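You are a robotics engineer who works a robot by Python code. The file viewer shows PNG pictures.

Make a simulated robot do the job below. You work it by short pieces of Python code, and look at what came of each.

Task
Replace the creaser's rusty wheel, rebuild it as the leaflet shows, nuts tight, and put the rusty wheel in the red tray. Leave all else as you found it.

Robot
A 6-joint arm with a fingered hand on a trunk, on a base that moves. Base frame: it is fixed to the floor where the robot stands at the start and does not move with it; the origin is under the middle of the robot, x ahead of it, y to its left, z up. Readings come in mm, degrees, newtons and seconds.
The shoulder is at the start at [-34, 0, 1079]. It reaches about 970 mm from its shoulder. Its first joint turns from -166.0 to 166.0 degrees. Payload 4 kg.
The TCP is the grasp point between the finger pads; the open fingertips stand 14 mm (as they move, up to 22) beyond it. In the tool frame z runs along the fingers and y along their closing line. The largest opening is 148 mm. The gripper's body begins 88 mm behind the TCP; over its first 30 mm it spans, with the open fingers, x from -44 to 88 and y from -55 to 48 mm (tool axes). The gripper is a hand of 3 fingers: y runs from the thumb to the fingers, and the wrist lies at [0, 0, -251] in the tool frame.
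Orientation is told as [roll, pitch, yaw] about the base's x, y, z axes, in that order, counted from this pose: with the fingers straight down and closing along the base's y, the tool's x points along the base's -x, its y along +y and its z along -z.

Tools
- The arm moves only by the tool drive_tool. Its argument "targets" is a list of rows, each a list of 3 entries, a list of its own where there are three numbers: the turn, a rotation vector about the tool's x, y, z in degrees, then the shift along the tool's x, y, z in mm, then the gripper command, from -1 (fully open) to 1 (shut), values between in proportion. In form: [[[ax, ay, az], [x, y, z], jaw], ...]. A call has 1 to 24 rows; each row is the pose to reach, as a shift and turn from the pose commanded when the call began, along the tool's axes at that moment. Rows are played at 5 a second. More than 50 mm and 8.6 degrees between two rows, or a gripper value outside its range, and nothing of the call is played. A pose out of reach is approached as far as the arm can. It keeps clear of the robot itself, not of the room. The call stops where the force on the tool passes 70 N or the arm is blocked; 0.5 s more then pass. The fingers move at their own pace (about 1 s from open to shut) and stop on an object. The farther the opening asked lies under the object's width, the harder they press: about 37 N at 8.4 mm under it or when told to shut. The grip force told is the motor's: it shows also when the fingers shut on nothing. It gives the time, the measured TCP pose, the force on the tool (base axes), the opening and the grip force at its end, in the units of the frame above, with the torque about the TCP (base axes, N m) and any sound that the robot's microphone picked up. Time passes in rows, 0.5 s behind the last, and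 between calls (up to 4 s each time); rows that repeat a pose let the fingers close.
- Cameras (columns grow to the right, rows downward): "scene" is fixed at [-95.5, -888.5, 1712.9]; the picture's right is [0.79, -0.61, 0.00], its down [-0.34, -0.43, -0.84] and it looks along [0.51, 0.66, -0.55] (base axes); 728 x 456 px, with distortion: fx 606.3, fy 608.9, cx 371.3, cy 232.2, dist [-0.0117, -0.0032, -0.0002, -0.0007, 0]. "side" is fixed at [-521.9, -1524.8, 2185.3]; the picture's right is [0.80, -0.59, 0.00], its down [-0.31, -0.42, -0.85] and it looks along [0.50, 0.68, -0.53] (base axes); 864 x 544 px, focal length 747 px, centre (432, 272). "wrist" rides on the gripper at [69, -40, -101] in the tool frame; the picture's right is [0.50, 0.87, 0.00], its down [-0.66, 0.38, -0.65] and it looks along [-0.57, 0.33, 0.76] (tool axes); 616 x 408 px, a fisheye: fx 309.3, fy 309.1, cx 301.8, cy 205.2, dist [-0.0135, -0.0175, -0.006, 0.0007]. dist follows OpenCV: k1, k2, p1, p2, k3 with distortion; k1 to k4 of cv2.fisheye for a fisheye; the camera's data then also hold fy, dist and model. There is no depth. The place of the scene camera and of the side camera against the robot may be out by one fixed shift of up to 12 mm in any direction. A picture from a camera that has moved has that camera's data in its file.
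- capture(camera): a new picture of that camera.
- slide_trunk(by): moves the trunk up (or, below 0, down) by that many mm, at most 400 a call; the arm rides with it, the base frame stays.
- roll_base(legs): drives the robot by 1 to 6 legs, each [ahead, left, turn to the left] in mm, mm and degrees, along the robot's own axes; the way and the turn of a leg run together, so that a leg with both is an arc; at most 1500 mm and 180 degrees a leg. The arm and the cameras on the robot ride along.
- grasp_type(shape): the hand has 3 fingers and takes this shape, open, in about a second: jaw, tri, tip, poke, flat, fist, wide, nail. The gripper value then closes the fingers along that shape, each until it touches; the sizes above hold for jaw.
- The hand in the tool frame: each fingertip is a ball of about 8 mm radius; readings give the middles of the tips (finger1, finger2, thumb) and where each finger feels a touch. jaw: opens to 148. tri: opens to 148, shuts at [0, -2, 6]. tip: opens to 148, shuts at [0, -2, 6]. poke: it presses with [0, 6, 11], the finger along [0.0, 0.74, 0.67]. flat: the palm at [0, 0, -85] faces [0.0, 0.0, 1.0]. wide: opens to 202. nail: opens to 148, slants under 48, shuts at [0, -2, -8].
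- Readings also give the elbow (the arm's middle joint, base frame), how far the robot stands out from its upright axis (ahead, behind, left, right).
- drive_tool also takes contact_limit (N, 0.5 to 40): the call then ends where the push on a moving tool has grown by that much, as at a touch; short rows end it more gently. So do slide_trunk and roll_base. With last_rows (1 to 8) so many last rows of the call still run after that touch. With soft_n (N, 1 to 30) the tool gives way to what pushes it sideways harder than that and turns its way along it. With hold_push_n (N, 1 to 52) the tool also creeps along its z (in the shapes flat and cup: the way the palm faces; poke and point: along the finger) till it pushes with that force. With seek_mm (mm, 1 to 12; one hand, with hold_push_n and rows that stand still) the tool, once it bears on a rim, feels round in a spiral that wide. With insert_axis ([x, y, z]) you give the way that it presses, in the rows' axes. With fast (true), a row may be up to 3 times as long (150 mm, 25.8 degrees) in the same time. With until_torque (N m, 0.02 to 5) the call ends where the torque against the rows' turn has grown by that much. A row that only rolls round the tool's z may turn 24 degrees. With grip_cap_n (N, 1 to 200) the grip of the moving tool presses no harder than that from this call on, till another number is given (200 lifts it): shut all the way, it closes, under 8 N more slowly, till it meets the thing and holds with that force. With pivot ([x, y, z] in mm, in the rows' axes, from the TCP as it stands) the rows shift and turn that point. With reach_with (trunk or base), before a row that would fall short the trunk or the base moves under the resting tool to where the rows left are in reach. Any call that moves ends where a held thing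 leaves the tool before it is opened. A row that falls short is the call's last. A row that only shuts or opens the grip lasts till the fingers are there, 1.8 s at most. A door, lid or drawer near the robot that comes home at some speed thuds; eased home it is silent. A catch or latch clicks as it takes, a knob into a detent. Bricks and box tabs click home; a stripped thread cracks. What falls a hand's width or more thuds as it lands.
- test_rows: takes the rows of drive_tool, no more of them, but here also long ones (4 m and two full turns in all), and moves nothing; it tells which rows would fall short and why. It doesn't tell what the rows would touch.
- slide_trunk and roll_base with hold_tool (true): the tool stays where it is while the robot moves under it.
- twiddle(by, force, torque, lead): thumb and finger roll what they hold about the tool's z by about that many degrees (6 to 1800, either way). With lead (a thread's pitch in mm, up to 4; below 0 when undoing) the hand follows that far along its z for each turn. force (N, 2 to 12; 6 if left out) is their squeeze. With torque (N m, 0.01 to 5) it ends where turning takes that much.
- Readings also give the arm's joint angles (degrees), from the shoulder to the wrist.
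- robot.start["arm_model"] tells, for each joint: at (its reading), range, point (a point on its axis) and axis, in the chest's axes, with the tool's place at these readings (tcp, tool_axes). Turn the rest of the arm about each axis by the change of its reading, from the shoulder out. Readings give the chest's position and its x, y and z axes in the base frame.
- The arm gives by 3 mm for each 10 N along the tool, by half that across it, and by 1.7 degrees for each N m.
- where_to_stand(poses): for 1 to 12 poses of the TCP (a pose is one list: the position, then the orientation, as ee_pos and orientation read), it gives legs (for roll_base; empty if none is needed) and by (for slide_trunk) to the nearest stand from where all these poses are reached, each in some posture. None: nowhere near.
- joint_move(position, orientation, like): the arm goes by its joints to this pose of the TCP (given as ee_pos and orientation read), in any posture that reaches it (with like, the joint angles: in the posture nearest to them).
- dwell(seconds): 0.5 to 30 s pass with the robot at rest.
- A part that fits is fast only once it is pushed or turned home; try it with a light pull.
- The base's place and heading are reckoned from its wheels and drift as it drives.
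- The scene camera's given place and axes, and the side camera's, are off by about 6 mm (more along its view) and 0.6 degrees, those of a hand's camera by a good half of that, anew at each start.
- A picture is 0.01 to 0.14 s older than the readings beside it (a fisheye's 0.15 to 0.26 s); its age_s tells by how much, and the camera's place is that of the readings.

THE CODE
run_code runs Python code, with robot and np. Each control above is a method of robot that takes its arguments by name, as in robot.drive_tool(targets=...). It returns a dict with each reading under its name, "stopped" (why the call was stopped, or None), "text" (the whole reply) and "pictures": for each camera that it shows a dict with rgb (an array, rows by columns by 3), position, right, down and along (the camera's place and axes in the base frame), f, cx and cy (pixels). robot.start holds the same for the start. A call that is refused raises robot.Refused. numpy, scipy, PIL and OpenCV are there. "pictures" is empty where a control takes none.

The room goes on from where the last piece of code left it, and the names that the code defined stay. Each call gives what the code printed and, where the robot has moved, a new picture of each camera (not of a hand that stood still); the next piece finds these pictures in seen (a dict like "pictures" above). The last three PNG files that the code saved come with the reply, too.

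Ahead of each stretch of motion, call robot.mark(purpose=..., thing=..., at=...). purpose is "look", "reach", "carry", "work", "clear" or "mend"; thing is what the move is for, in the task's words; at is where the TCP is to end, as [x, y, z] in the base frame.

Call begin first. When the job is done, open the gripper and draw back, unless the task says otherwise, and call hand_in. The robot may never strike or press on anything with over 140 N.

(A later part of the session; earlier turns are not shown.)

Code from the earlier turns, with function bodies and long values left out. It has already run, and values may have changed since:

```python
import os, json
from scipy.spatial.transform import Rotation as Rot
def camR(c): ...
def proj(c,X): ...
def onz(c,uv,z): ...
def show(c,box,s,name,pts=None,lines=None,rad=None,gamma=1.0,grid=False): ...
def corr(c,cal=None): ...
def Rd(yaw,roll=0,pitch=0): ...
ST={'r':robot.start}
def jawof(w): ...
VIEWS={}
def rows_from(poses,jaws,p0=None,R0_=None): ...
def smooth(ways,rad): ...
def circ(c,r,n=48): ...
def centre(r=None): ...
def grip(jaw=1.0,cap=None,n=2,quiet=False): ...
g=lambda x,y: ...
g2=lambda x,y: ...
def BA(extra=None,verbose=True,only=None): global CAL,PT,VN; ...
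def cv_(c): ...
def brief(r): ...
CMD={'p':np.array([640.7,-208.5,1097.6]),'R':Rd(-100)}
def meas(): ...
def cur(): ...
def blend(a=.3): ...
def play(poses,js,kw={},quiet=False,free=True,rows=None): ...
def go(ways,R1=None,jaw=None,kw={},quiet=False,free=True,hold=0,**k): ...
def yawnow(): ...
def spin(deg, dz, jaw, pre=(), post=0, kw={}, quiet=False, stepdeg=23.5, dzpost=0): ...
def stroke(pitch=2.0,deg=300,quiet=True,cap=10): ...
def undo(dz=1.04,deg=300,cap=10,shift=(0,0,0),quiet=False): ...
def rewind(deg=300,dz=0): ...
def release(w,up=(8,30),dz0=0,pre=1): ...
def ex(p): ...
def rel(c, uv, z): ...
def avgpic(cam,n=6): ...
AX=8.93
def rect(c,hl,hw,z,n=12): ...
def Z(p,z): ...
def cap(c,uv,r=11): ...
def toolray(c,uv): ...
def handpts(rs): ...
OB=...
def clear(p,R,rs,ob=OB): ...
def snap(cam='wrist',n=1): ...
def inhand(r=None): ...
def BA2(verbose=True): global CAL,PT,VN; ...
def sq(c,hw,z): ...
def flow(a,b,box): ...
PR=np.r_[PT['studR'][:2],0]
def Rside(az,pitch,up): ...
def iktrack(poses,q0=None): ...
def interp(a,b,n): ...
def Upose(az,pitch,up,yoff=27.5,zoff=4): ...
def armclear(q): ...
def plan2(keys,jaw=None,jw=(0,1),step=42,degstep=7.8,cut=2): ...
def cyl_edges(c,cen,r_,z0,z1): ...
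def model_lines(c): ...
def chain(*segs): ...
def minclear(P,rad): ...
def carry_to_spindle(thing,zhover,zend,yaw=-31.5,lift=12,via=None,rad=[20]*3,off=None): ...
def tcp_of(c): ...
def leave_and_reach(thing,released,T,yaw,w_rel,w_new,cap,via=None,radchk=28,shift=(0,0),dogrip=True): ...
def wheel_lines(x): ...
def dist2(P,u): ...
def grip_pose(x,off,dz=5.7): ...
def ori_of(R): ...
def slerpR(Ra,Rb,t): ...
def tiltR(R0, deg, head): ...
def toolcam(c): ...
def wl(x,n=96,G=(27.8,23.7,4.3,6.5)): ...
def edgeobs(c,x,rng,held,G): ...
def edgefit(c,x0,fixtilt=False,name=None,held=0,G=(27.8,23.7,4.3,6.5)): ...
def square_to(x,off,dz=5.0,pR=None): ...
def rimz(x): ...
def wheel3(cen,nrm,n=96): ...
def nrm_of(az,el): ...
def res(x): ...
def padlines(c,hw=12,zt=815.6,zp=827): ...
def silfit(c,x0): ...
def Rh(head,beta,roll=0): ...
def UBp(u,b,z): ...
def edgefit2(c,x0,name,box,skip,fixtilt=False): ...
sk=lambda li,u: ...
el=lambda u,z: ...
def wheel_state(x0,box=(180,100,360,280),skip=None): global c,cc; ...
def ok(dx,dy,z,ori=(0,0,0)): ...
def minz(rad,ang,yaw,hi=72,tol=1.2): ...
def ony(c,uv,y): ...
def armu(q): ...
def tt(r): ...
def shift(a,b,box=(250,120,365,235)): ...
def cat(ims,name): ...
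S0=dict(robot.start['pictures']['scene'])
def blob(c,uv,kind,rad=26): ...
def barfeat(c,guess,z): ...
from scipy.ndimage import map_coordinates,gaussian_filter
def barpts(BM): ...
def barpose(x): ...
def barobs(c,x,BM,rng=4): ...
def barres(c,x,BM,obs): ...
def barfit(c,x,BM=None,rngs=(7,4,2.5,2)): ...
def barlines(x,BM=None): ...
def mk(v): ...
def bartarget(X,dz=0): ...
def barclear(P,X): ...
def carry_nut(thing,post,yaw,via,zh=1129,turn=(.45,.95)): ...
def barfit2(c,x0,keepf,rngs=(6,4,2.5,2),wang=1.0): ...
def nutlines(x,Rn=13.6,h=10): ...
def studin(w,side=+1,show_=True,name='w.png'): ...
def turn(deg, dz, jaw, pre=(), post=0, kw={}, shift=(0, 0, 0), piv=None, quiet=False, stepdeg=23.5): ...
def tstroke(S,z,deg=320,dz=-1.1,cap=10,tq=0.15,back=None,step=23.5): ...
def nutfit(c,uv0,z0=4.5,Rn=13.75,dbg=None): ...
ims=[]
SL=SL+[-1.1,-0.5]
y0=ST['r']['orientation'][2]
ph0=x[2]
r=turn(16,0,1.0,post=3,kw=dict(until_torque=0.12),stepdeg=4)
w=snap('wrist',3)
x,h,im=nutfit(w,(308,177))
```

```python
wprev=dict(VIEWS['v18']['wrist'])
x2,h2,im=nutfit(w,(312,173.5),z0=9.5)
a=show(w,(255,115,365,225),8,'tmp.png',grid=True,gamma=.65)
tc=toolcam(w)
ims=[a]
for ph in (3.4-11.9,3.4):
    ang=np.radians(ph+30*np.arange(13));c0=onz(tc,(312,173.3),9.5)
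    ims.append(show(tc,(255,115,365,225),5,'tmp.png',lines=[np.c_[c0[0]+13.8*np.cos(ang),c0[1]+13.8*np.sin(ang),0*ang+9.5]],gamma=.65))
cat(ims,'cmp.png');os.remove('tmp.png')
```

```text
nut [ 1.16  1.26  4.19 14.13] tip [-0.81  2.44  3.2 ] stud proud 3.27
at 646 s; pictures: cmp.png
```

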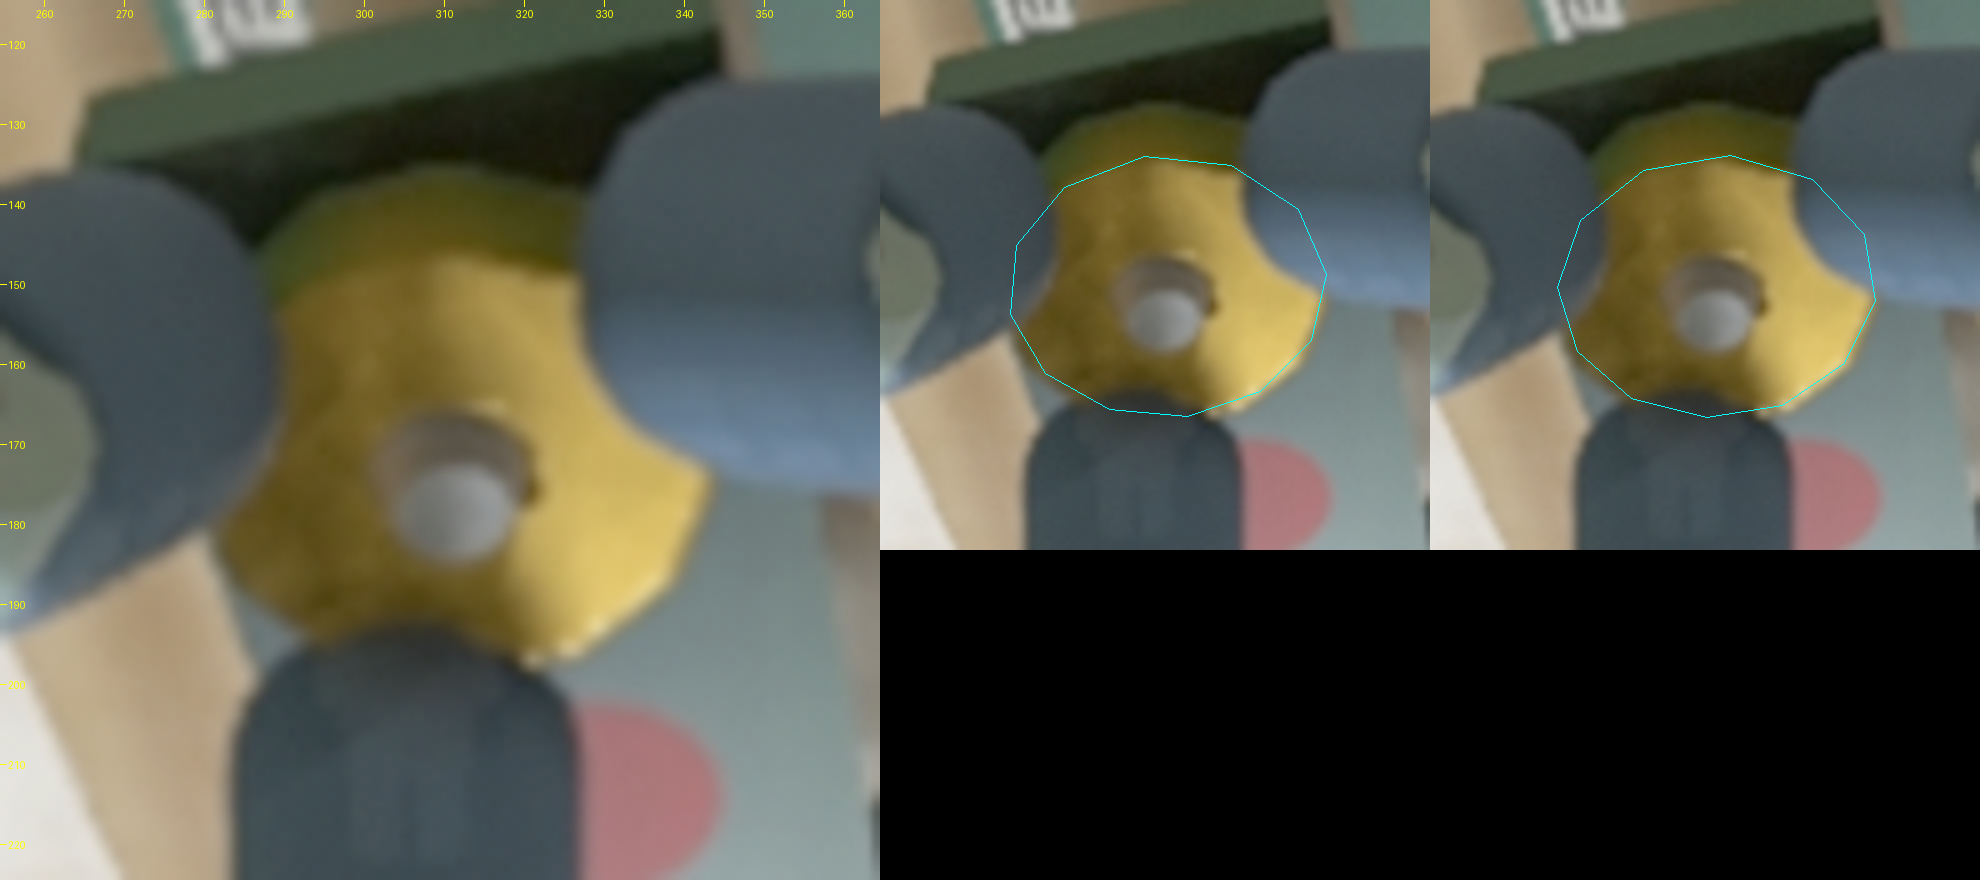

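```python
CMD['p'],CMD['R']=meas();WL1=w
p,R=cur()
robot.mark(purpose="clear",thing="left nut",at=p.tolist())
r=play([(p,R)]*2,[jawof(38)]*2,free=False);print(r['torque'])
w=snap('wrist',3);WL2=w
ims=[show(c,(255,115,365,225),8,'tmp.png',grid=True,gamma=.65) for c in (WL1,WL2)];cat(ims,'cmp.png');os.remove('tmp.png')
for k in ['v8','v9','v10','v11','v18','v19']:
    r_=VIEWS[k]['wrist']['r'];print(k,r_['clock'],r_['orientation'],r_['torque'],r_['stopped'])
```

```text
t 648.0 pos [612.3, -27.5, 1101.1] ori [0.1, -0.5, -125.3] F [0.36, -0.33, 0.32] T [0.0, -0.01, -0.04] w 38.2 gf 0.1 stop None {}
   tips [[23.5, 12.5, 6.1], [-23.7, 13.9, 5.5], [-0.7, -27.1, 5.7]] touch None
[0.0, -0.01, -0.04]
v8 27.9 [0.0, 0.1, -100.1] [-0.12, 0.0, -0.11] None
v9 64.7 [-0.2, -0.1, -100.0] [-0.01, -0.04, 0.01] None
v10 68.3 [0.2, -0.1, 50.1] [0.02, -0.04, -0.04] None
v11 83.7 [0.2, 0.0, 50.3] [0.04, -0.11, -0.02] None
v18 126.5 [-0.1, -0.3, 179.8] [0.03, -0.01, -0.01] None
v19 130.1 [-0.1, 0.1, 80.1] [0.01, -0.03, -0.03] None
at 648 s; pictures: scene, wrist, side, cmp.png
```

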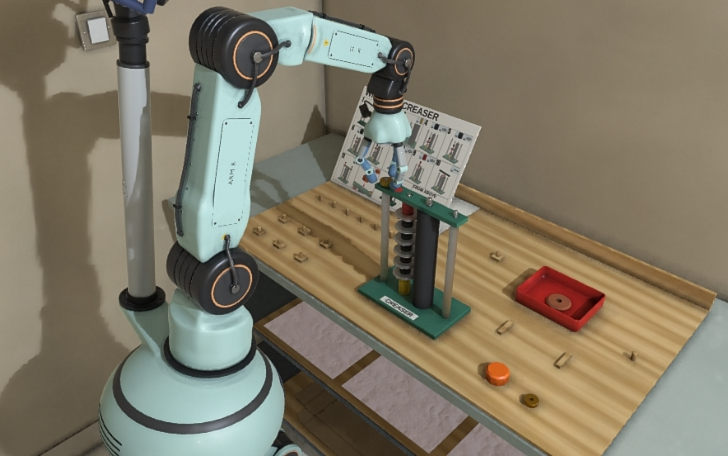

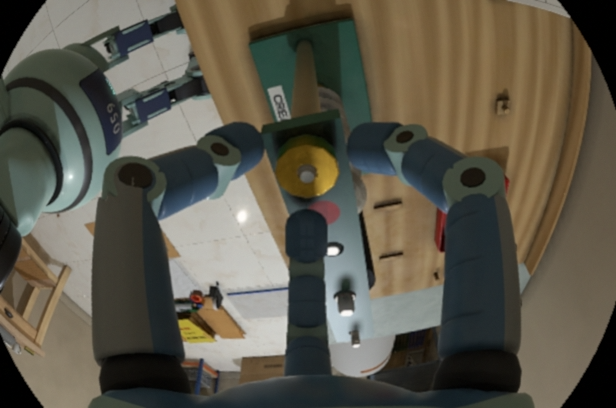

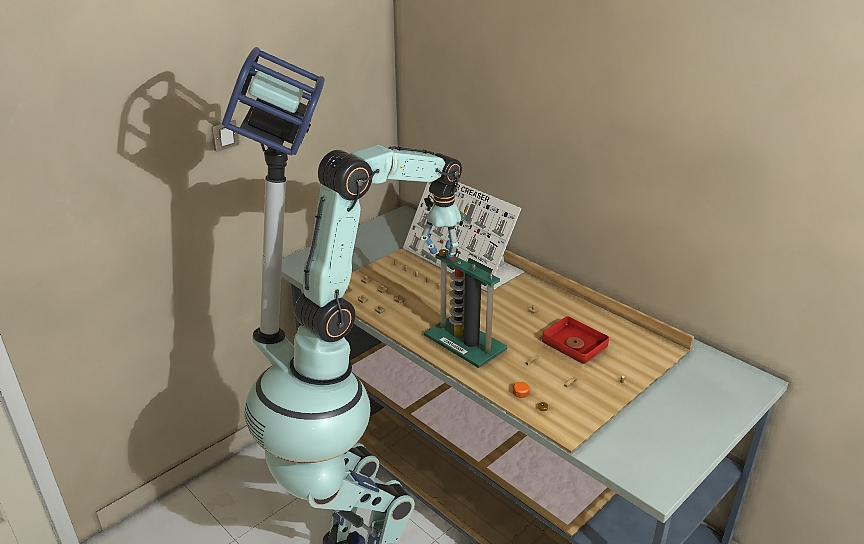

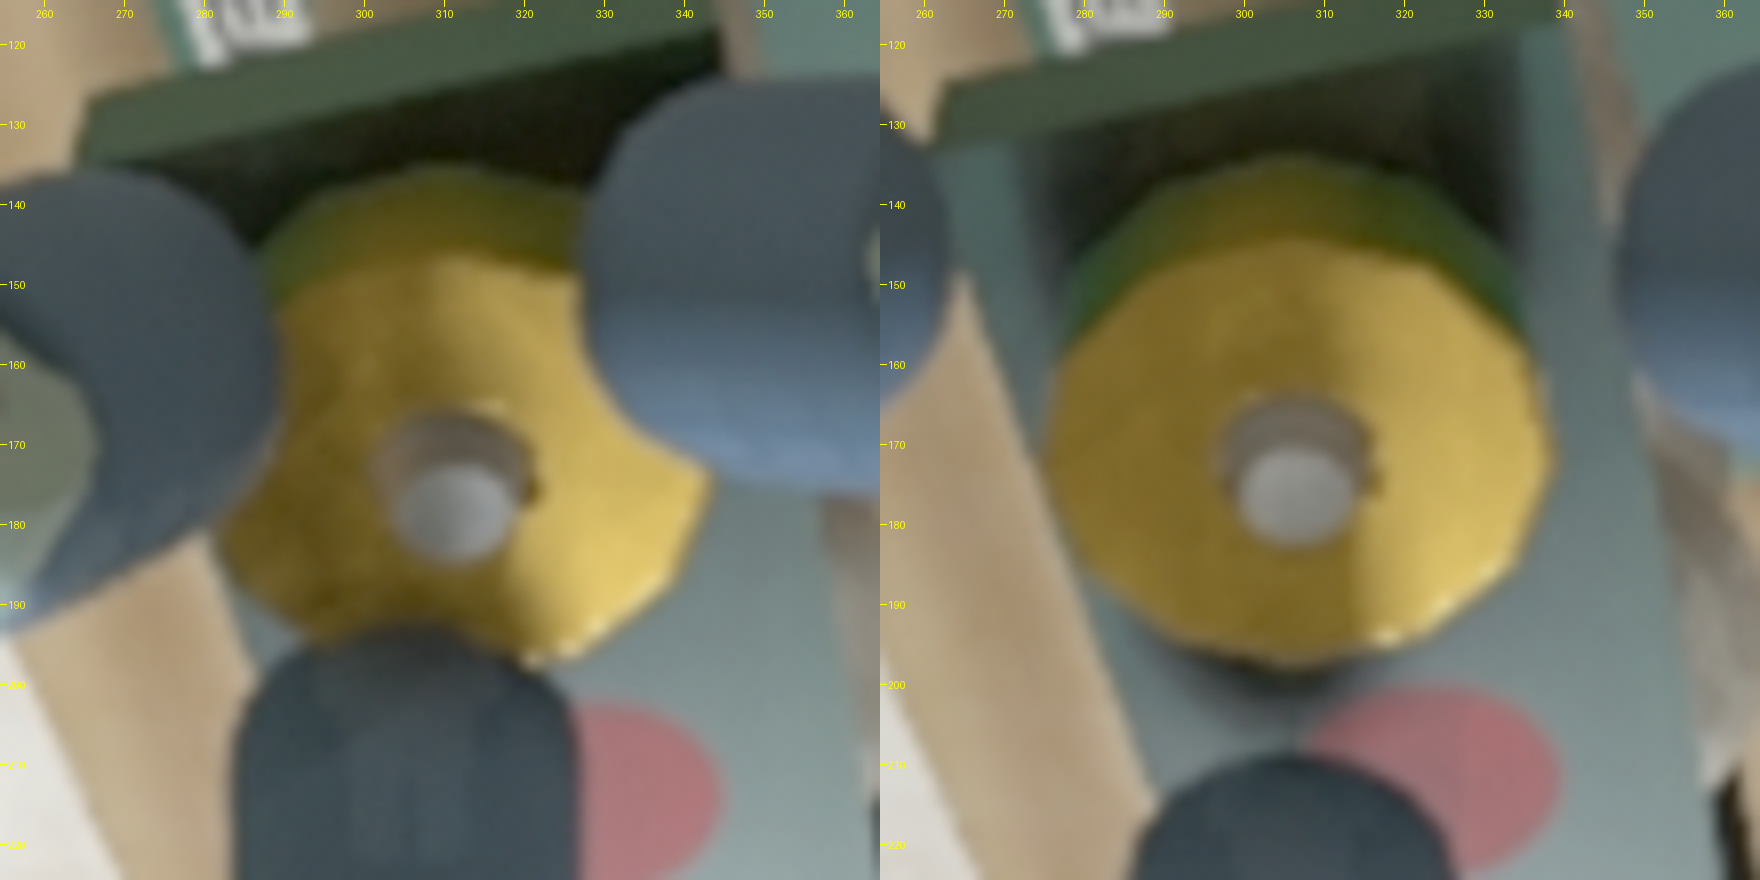

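```python
cB=corr(VIEWS['B1']['wrist']);print(onz(cB,(76.6,40.6),819.5),onz(cB,(460,45.4),819.5),onz(cB,(110,25.3),829))
cB2=corr(VIEWS['B2']['wrist']);print(onz(cB2,(23,177),819.5))
blend(.6)
p,R=cur();T=np.array([612.5,-473.5,828.0]);RN=Rd(-30)
robot.mark(purpose="clear",thing="left nut",at=[float(p[0]),float(p[1]),1130.0])
P,J=chain(([Z(p,1140),[612,-330,1135],Z(T,915),T+[0,0,14]],RN,jawof(44),dict(step=44,rad=60,jw=(.15,.6),turn=(.05,.85))),([T],None,None,dict(step=8,ease=False)))
P+=[P[-1]]*2;J+=[J[-1]]*2
OB['nutL']=(np.array([611.8,-28.4,0]),1080,1090.5,14.)
mc=minclear(P,[30]*3);print(len(P),{k:(v_[0]) for k,v_ in mc.items()})
Q=iktrack(P);print([armclear(q[:7]) for q in Q],Q[:,6].round())
print(robot.test_rows(targets=rows_from(P,J))['text'][:60])
```

```text
[ 614.51 -469.71  819.5 ] [674.04 113.66 819.5 ] [ 610.98 -389.3   829.  ]
[ 612.65 -473.72  819.5 ]
22 {'roller': 52.7, 'shaft': 28.4, 'postL': 26.8, 'studL': 17.0, 'postR': 51.1, 'studR': 29.6, 'spindle': 24.1, 'low': 144.1, 'bar1': 10.0, 'bar2': 38.0, 'bar3': 39.7, 'nutL': 8.8}
[109, 129, 137, 130, 130, 131, 133, 143, 149, 143, 135, 135, 144, 160, 178, 176, 165, 160, 158, 156, 156, 156] [  43.   37.   23.   10.   -4.  -17.  -30.  -42.  -54.  -64.  -74.  -83.
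  -92. -101. -108. -109. -110. -110. -110. -110. -110. -110.]
every row is in reach
fingertips at the last pose, as now be
at 648 s; pictures: scene, wrist, side
```

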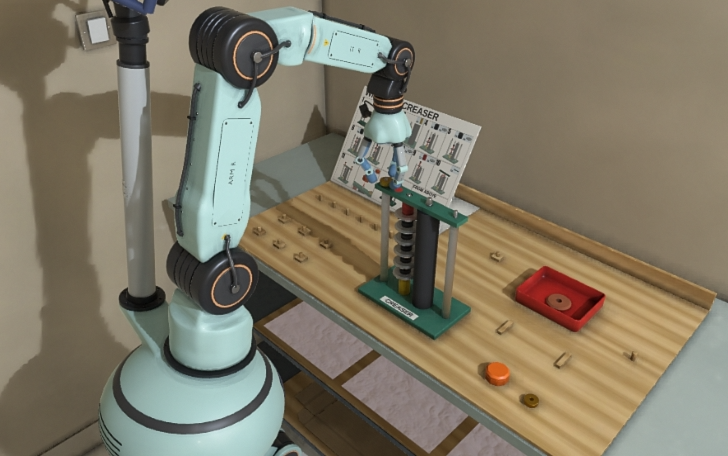

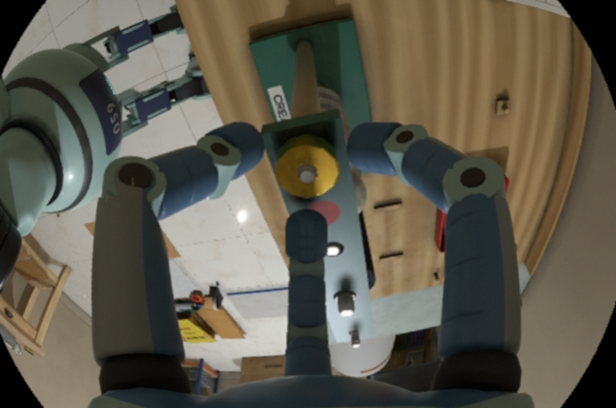

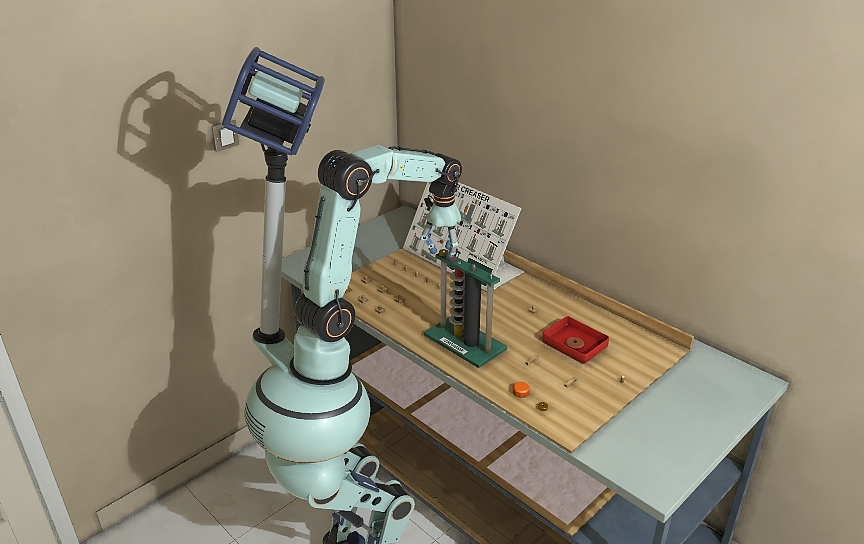

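```python
robot.mark(purpose="reach",thing="right nut",at=[612.5,-473.5,824.0])
r=play(P,J)
w=snap('wrist',2);wc=corr(w);s=snap('scene',3)
show(w,(200,70,420,270),4.5,'w.png',grid=True)
cat([show(s,(360,165,480,245),7,'tmp.png'),show(S0,(360,165,480,245),7,'tmp.png')],'cmp.png');os.remove('tmp.png')
```

```text
t 652.5 pos [607.0, -472.2, 824.9] ori [0.0, 0.1, -30.4] F [-0.05, -0.12, 1.51] T [0.01, 0.03, -0.02] w 43.0 gf 0.0 stop None {}
   tips [[25.4, 15.5, 5.6], [-26.2, 14.1, 6.4], [0.2, -28.9, 6.3]] touch [[25.7, 13.2, 15.5], [-25.1, 13.6, 14.9], [-1.2, -31.8, 14.5]]
!! off by [-5.5  1.3 -3.1]
at 653 s; pictures: scene, wrist, side, w.png, cmp.png
```

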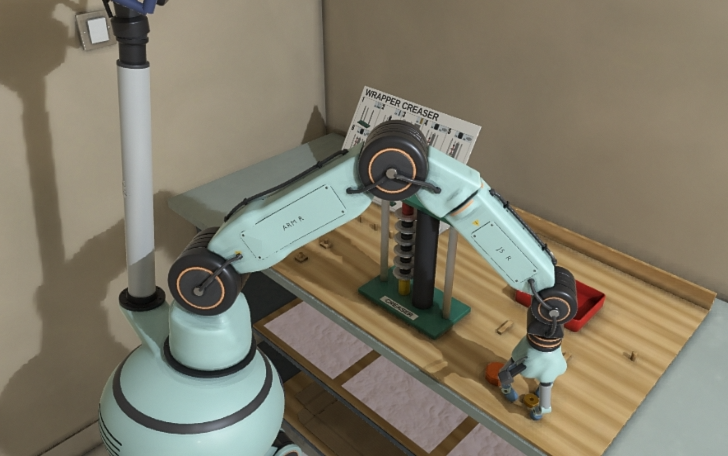

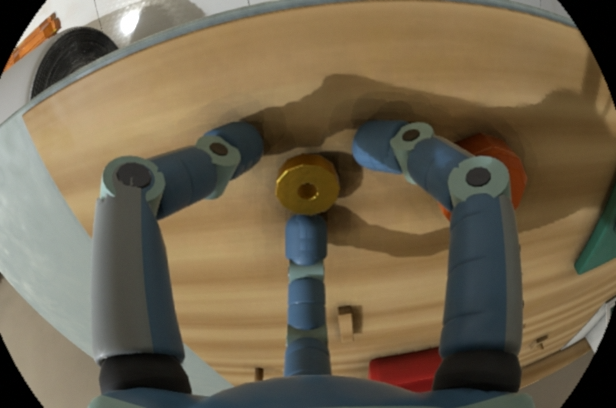

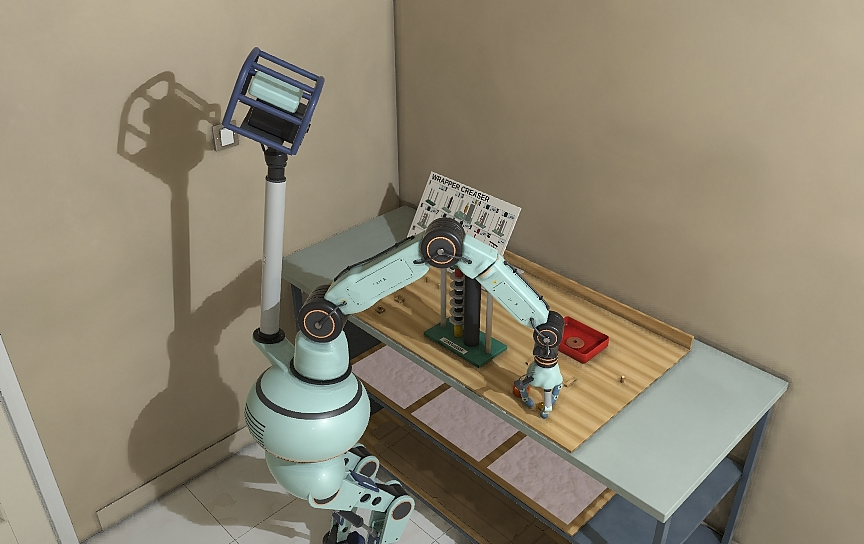

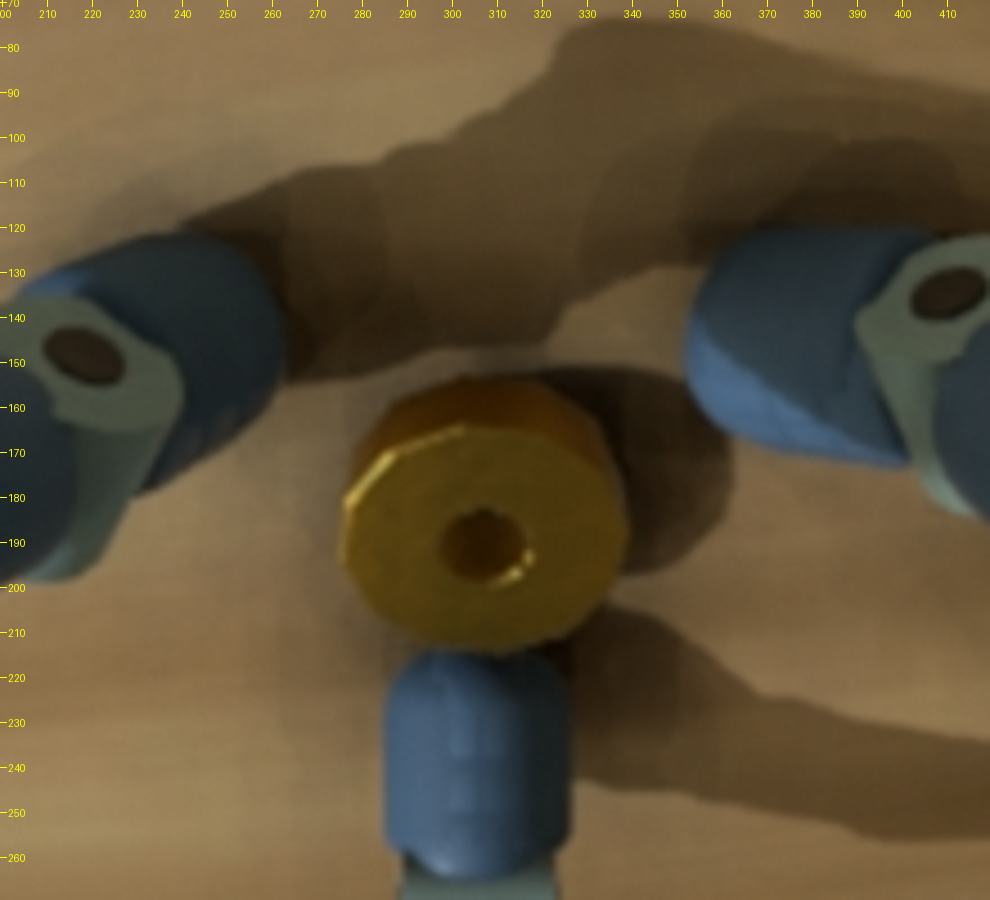

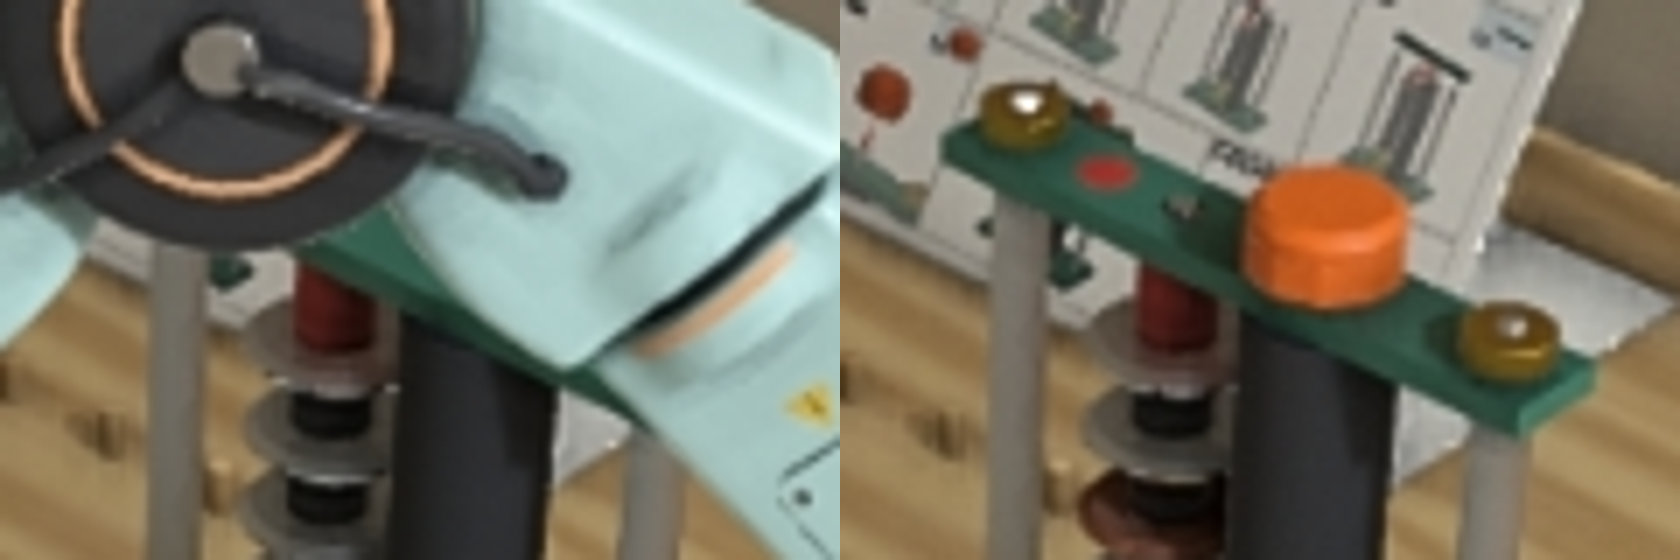

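```python
CMD['p'],CMD['R']=meas()
tc=toolcam(w);e=onz(tc,(307,190.6),4.8)-onz(tc,(307.3,181),4.8);print(e)
p,R=cur();q=p+R@np.r_[e[:2],0]
r=play([(p+(q-p)*.5+[0,0,1.3],R),(q+[0,0,1.0],R),(q+[0,0,0.5],R)],[jawof(43)]*3,free=False)
print(r['force'])
r=grip(1.0,10,n=4);tt(r);print(inhand())
w=snap('wrist',2)
show(w,(200,70,420,270),4.5,'w.png',grid=True)
```

```text
[-4.48  2.48  0.  ]
t 653.4 pos [612.3, -473.0, 824.3] ori [0.0, 0.1, -30.4] F [0.2, 0.4, 0.4] T [-0.04, 0.0, 0.01] w 44.5 gf 0.0 stop None {}
   tips [[25.4, 15.5, 5.6], [-25.3, 14.8, 6.2], [0.2, -29.8, 5.4]] touch None
[0.2, 0.4, 0.4]
t 655.4 pos [612.3, -473.0, 824.2] ori [0.0, 0.1, -30.4] F [-0.05, -0.13, 0.34] T [-0.01, 0.03, -0.02] w 22.0 gf 10.1 stop None {}
   tips [[17.0, 10.0, 5.7], [-17.4, 10.0, 5.8], [-0.1, -17.9, 6.3]] touch [[11.9, 6.2, 5.8], [-11.2, 7.9, 5.5], [0.7, -11.6, 6.1]]
   centre (array([ 613.15, -471.93,  818.27]), np.float64(19.2518042251074))
  tip r 19.7 z 5.7 touch r 13.4 lat -0.7 z 5.8
  tip r 20.1 z 5.8 touch r 13.6 lat -1.3 z 5.5
  tip r 17.9 z 6.3 touch r 11.6 lat 0.8 z 6.1
[-0.2   1.35  5.93]
at 655 s; pictures: scene, wrist, side, w.png
```

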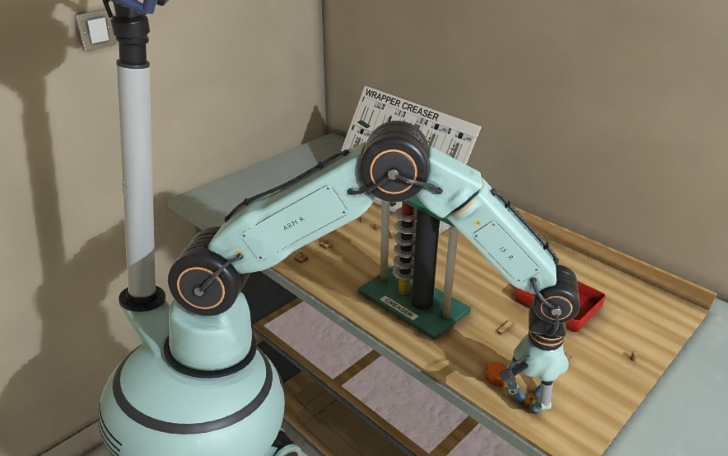

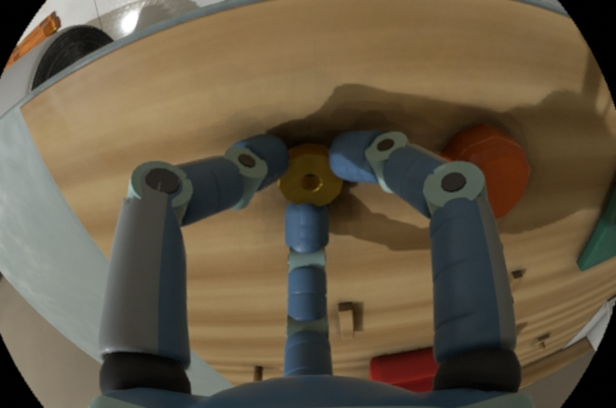

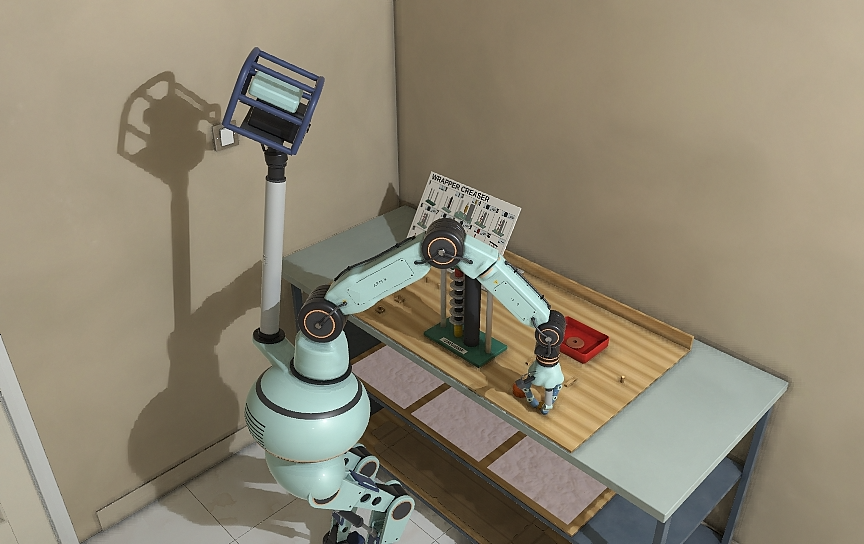

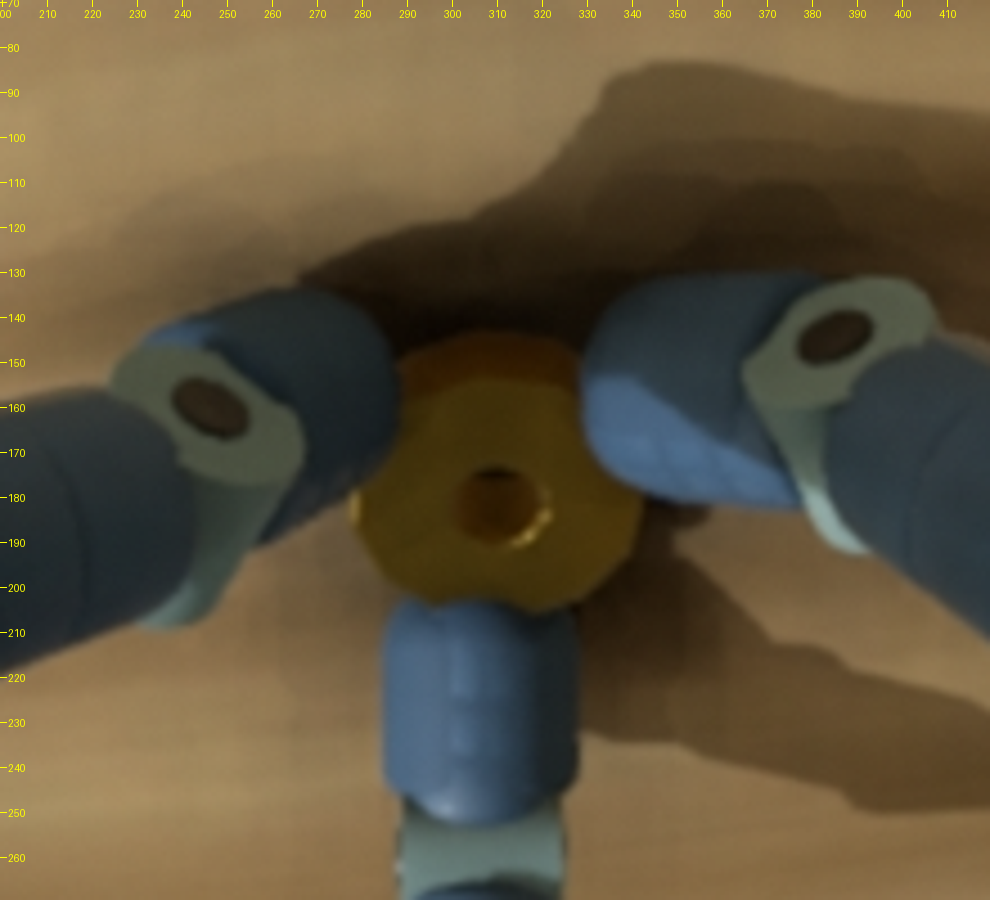

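```python
blend(.4)
p,R=cur();T=np.r_[640.6,-209.3,1129.]
P,J=chain(([Z(p,900),[620,-420,1120],Z(T,1142)+[-3,-30,0],T],Rd(50),None,dict(step=44,rad=55,turn=(.2,.97),degstep=8.2)))
Q=iktrack(P);print(Q[:,6].round(),[armclear(q[:7]) for q in Q])
assert Q[:,6].min()>-169
r=carry_nut("right nut",[640.9,-209.2],50,[620,-420,1120],turn=(.2,.97))
print(r["joints allow a turn about the tool's z of"],r['joint angles'])
w=snap('wrist',3);wc=corr(w);print(tcp_of(w)[0],CMD['p'])
show(wc,(240,90,380,230),7,'w.png',lines=[circ(Z(PR,1093),3.1),circ(Z(PR,1080),4.4)],grid=True)
```

```text
[-109. -109. -108. -112. -119. -125. -132. -139. -144. -149. -152. -156.
 -159. -161. -159.] [159, 169, 182, 178, 172, 173, 179, 188, 187, 172, 157, 143, 135, 127, 121]
t 656.2 pos [613.2, -473.6, 834.3] ori [0.0, 0.1, -30.4] F [-0.3, -0.3, -0.2] T [-0.01, -0.01, 0.0] w 22.0 gf 9.9 stop None {}
   tips [[17.0, 10.0, 5.7], [-17.4, 10.0, 5.8], [-0.1, -17.9, 6.3]] touch [[12.6, 7.2, 6.0], [-11.2, 7.6, 5.0], [0.8, -11.8, 5.6]]
  tip r 19.7 z 5.7 touch r 14.5 lat -0.2 z 6.0
  tip r 20.1 z 5.8 touch r 13.5 lat -1.0 z 5.0
  tip r 17.9 z 6.3 touch r 11.8 lat 0.9 z 5.6
18 [ 641.35 -209.71 1129.  ] {'roller': 50.0, 'shaft': 41.3, 'postL': 150.3, 'studL': 141.5, 'postR': 44.6, 'studR': 24.5, 'spindle': 94.3, 'low': 182.4, 'bar1': 130.8, 'bar2': 58.8, 'bar3': 33.0, 'nutL': 134.3}
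every row is in reach
fingertips at the last pose, as now be
t 659.9 pos [642.3, -211.0, 1126.4] ori [0.0, 0.0, 49.7] F [0.25, 0.17, -0.67] T [0.0, 0.01, 0.0] w 22.5 gf 9.5 stop None {}
   tips [[17.0, 9.4, 5.7], [-17.4, 10.0, 5.8], [0.2, -16.5, 5.7]] touch [[11.8, 7.2, 5.9], [-10.5, 7.7, 5.8], [0.9, -11.9, 5.9]]
  tip r 19.4 z 5.7 touch r 13.8 lat 0.6 z 5.9
  tip r 20.1 z 5.8 touch r 12.9 lat -1.4 z 5.8
  tip r 16.5 z 5.7 touch r 11.9 lat 0.8 z 5.9
[330.0, -10.0] [19.3, 4.8, 0.0, 90.6, 3.3, 75.5, -159.2]
[ 641.66 -209.71 1126.32] [ 641.64 -210.1  1128.22]
at 660 s; pictures: scene, wrist, side, w.png
```

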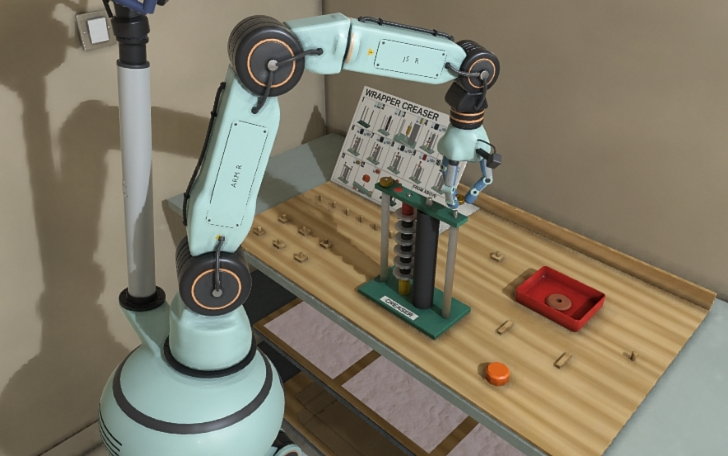

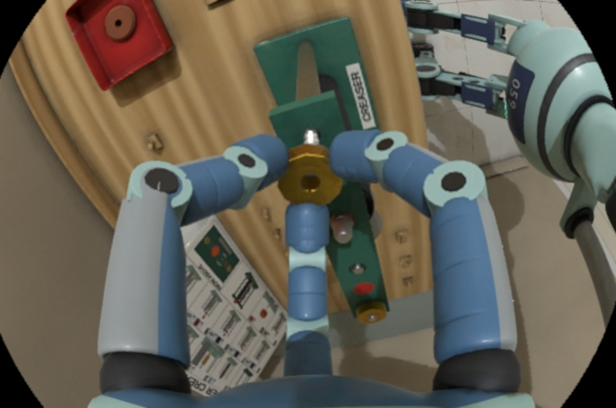

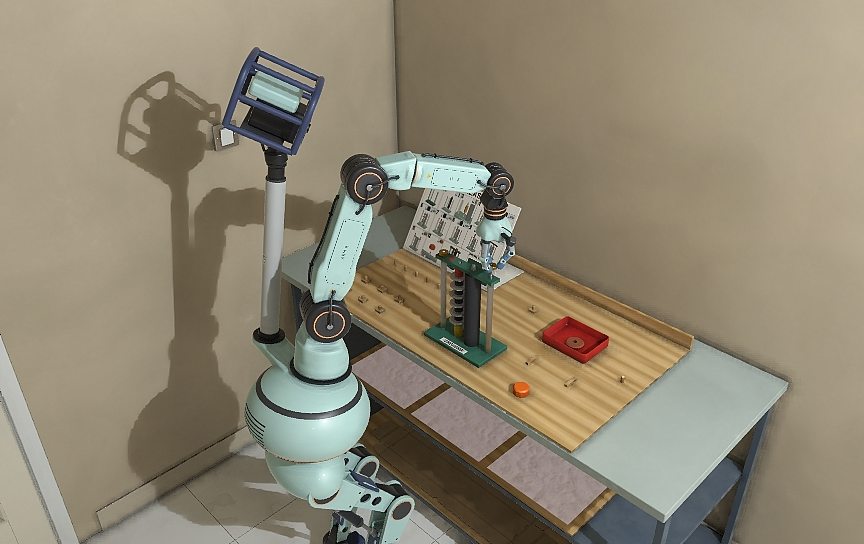

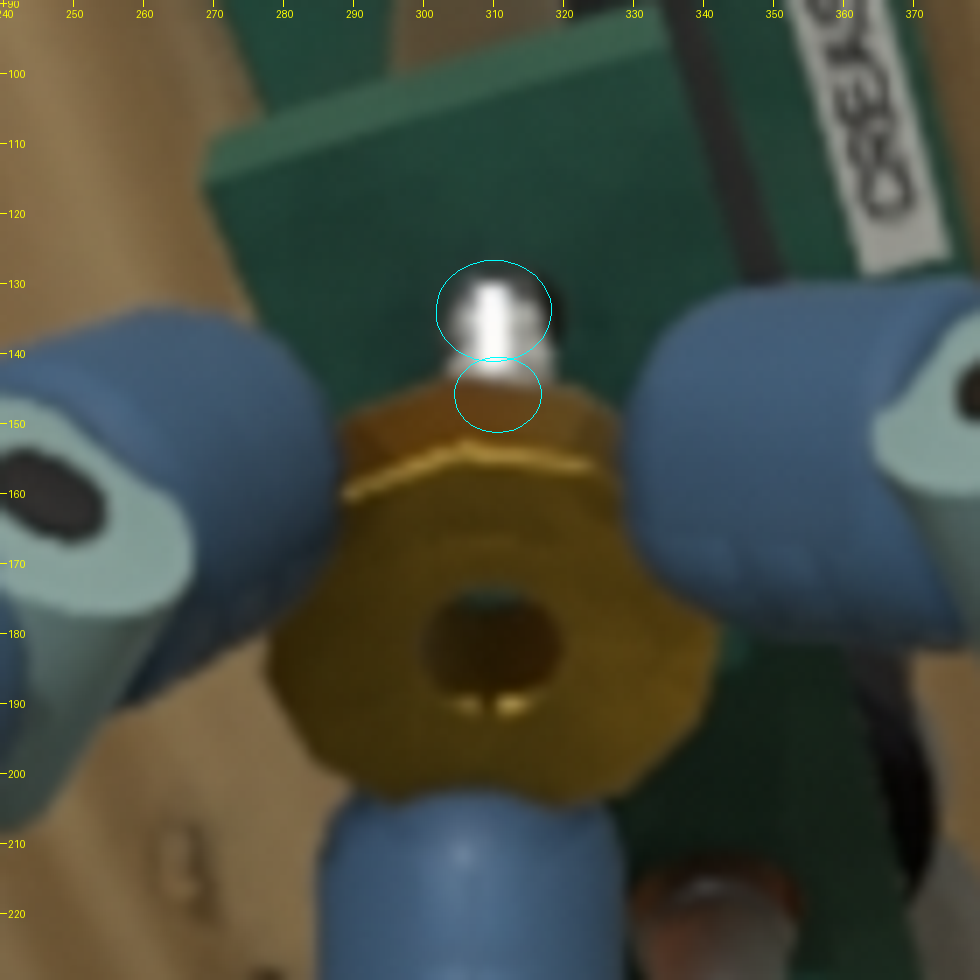

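```python
def studR(w,name='w.png'):
    wc=corr(w);tc=toolcam(w);Mw=camR(wc).T@camR(tc);tw=wc['position']-Mw@tc['position']
    Rb=Rd(AX-90-.3);x0=np.r_[Mw.T@(np.array([625.6,-119.1,1079.8])-tw),Rot.from_matrix(Mw.T@Rb).as_euler('xyz',degrees=True)]
    t,Q=barpose(x0)
    def kf(X,k):
        u=proj(tc,t+Q@X)[0]
        if k in(2,3): return False
        if k==6: return True
        if k in(0,1): return True
        return u[1]<128 or (u[0]>335 and u[1]>192)
    x1,n_,e_=barfit2(w,x0,kf,rngs=(4,3,2,2))
    t,Rbt=barpose(x1);stud=t+Rbt@np.array([-91.75,0,0]);print('x0',x0,'fit',x1,n_,e_,'stud base in tool',stud)
    show(tc,(240,80,400,330),4,name,lines=barlines(x1),grid=True,gamma=.6)
    return stud,x1
st,x1=studR(w);tc=toolcam(w)
print('by pixels',onz(tc,(311,135.3),st[2]),'nut',onz(tc,(309.7,182.2),4.6),inhand())
st15,_=studR(VIEWS['v13']['wrist'],'a.png')
st15,_=studR(VIEWS['v15']['wrist'],'b.png')
```

```text
x0 [-59.22  70.68  47.56   0.08   0.09 131.24] fit [-60.13  71.18  47.2    0.21   0.29 131.85] 103 0.1406881352875204 stud base in tool [ 1.08  2.84 47.66]
by pixels [ 0.77  2.45 47.66] nut [0.27 0.74 4.6 ] [-0.33  2.24  5.73]
x0 [-59.87  68.48  18.6   -0.37   0.08 131.35] fit [-60.25  69.46  19.42  -0.21   0.3  131.16] 86 0.11669593913850973 stud base in tool [ 0.14  0.38 19.9 ]
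x0 [-60.33  68.39  30.73  -0.34   0.07 131.2 ] fit [-61.31  68.73  30.81  -0.36   0.7  131.53] 97 0.11968070895168767 stud base in tool [-0.48  0.04 31.93]
at 660 s; pictures: w.png, a.png, b.png
```

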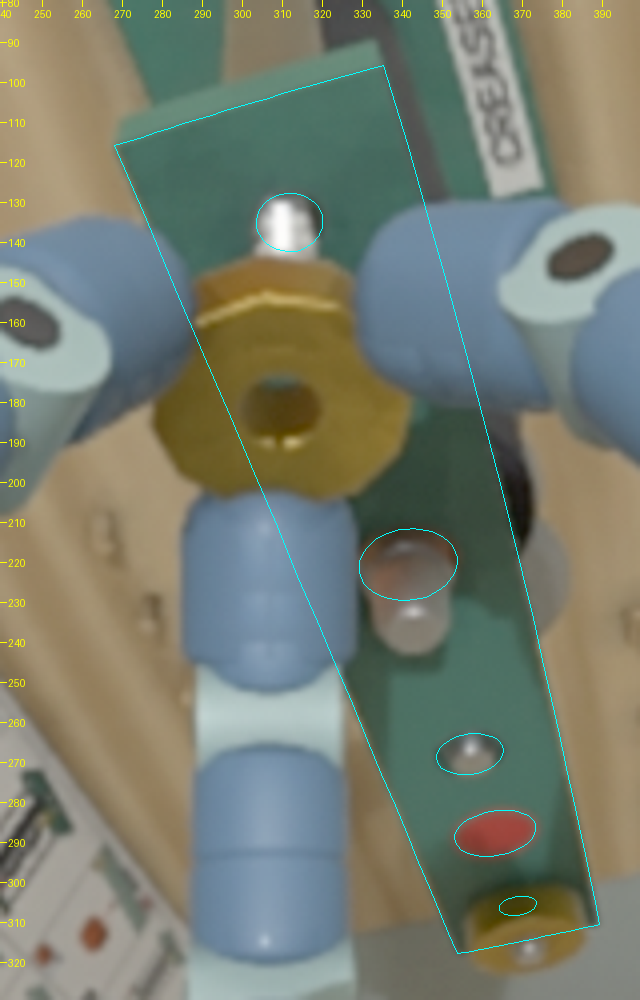

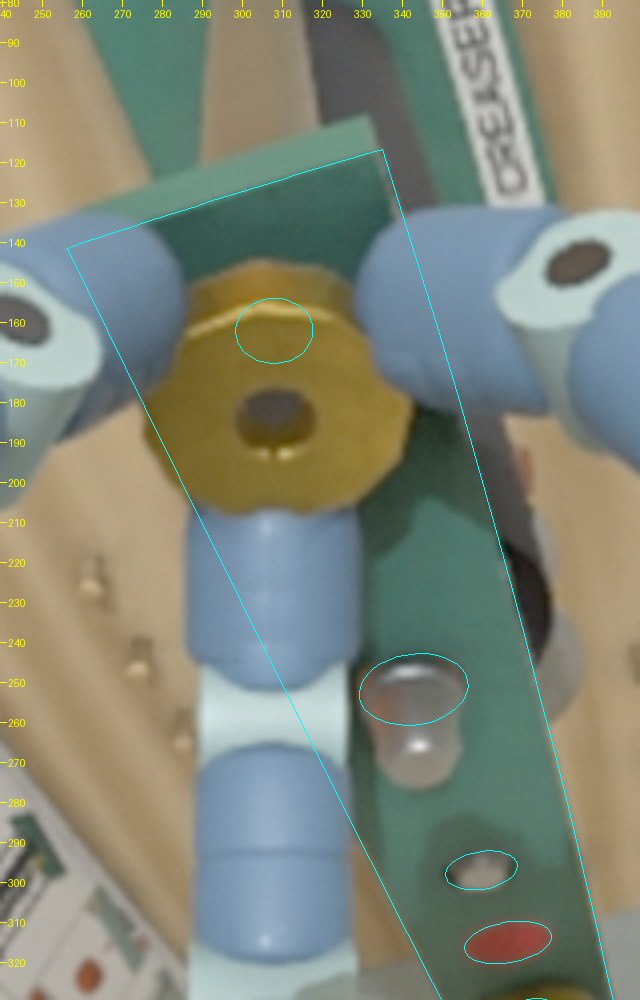

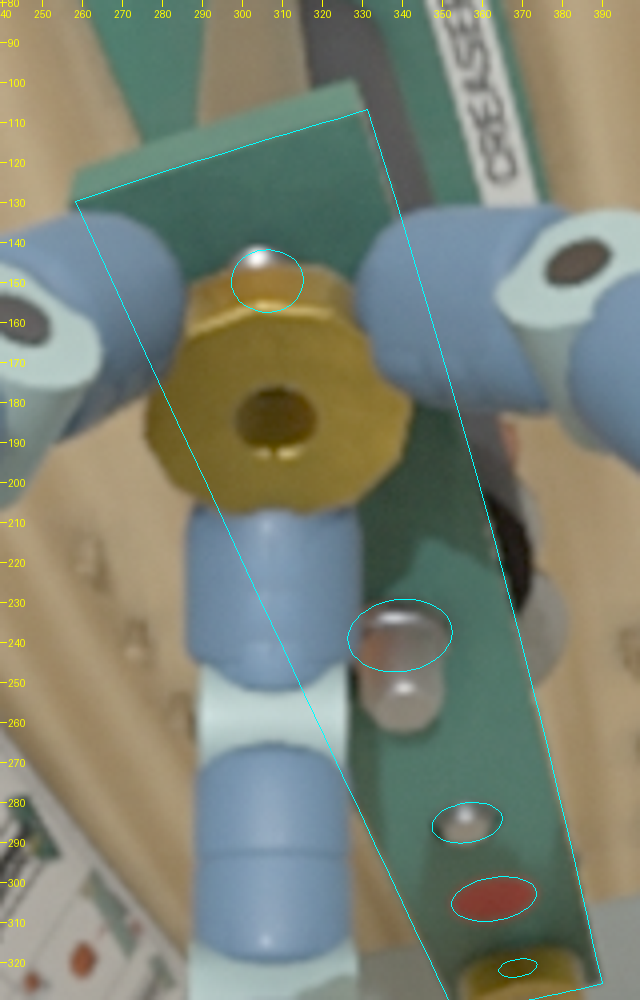

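```python
p,R=cur();q=p+R@np.array([0.5,1.7,0]);print(q)
zs_=[1122,1116,1112,1109.5,1108,1106.5,1105,1103.5,1102,1100.5,1099,1097.5]
P=[(Z(q,z),R) for i,z in enumerate(zs_)]
r=play(P,[1.0]*len(P),kw=dict(contact_limit=4),free=False);tt(r);print(CMD['p'],inhand())
w=snap('wrist',3);st,x1=studR(w,'a.png')
show(w,(240,90,380,230),7,'w.png',grid=True,gamma=.8)
```

```text
[ 640.01 -209.39 1128.22]
t 663.0 pos [641.8, -210.3, 1100.1] ori [0.1, -0.1, 50.0] F [0.8, 0.6, 0.4] T [0.02, -0.01, -0.01] w 22.5 gf 9.7 stop stopped in row 12: the force on the tool changed by as much as was asked; the commanded pose now lies on the row's line, as far along as the tool got {}
   tips [[15.8, 10.7, 4.8], [-17.3, 10.8, 6.7], [-0.1, -17.4, 4.5]] touch [[11.7, 7.1, 4.8], [-12.5, 8.7, 5.9], [0.8, -11.7, 4.8]]
  tip r 19.1 z 4.8 touch r 13.7 lat -0.7 z 4.8
  tip r 20.4 z 6.7 touch r 15.2 lat -0.8 z 5.9
  tip r 17.4 z 4.5 touch r 11.7 lat 0.9 z 4.8
[ 640.01 -209.39 1100.12] [-0.78  1.53  5.33]
x0 [-60.04  69.23  19.94   0.18  -0.02 131.39] fit [-60.89  70.05  20.77   0.19   0.41 132.23] 91 0.10937822088795454 stud base in tool [ 0.77  2.11 21.44]
at 663 s; pictures: scene, wrist, side, a.png, w.png
```

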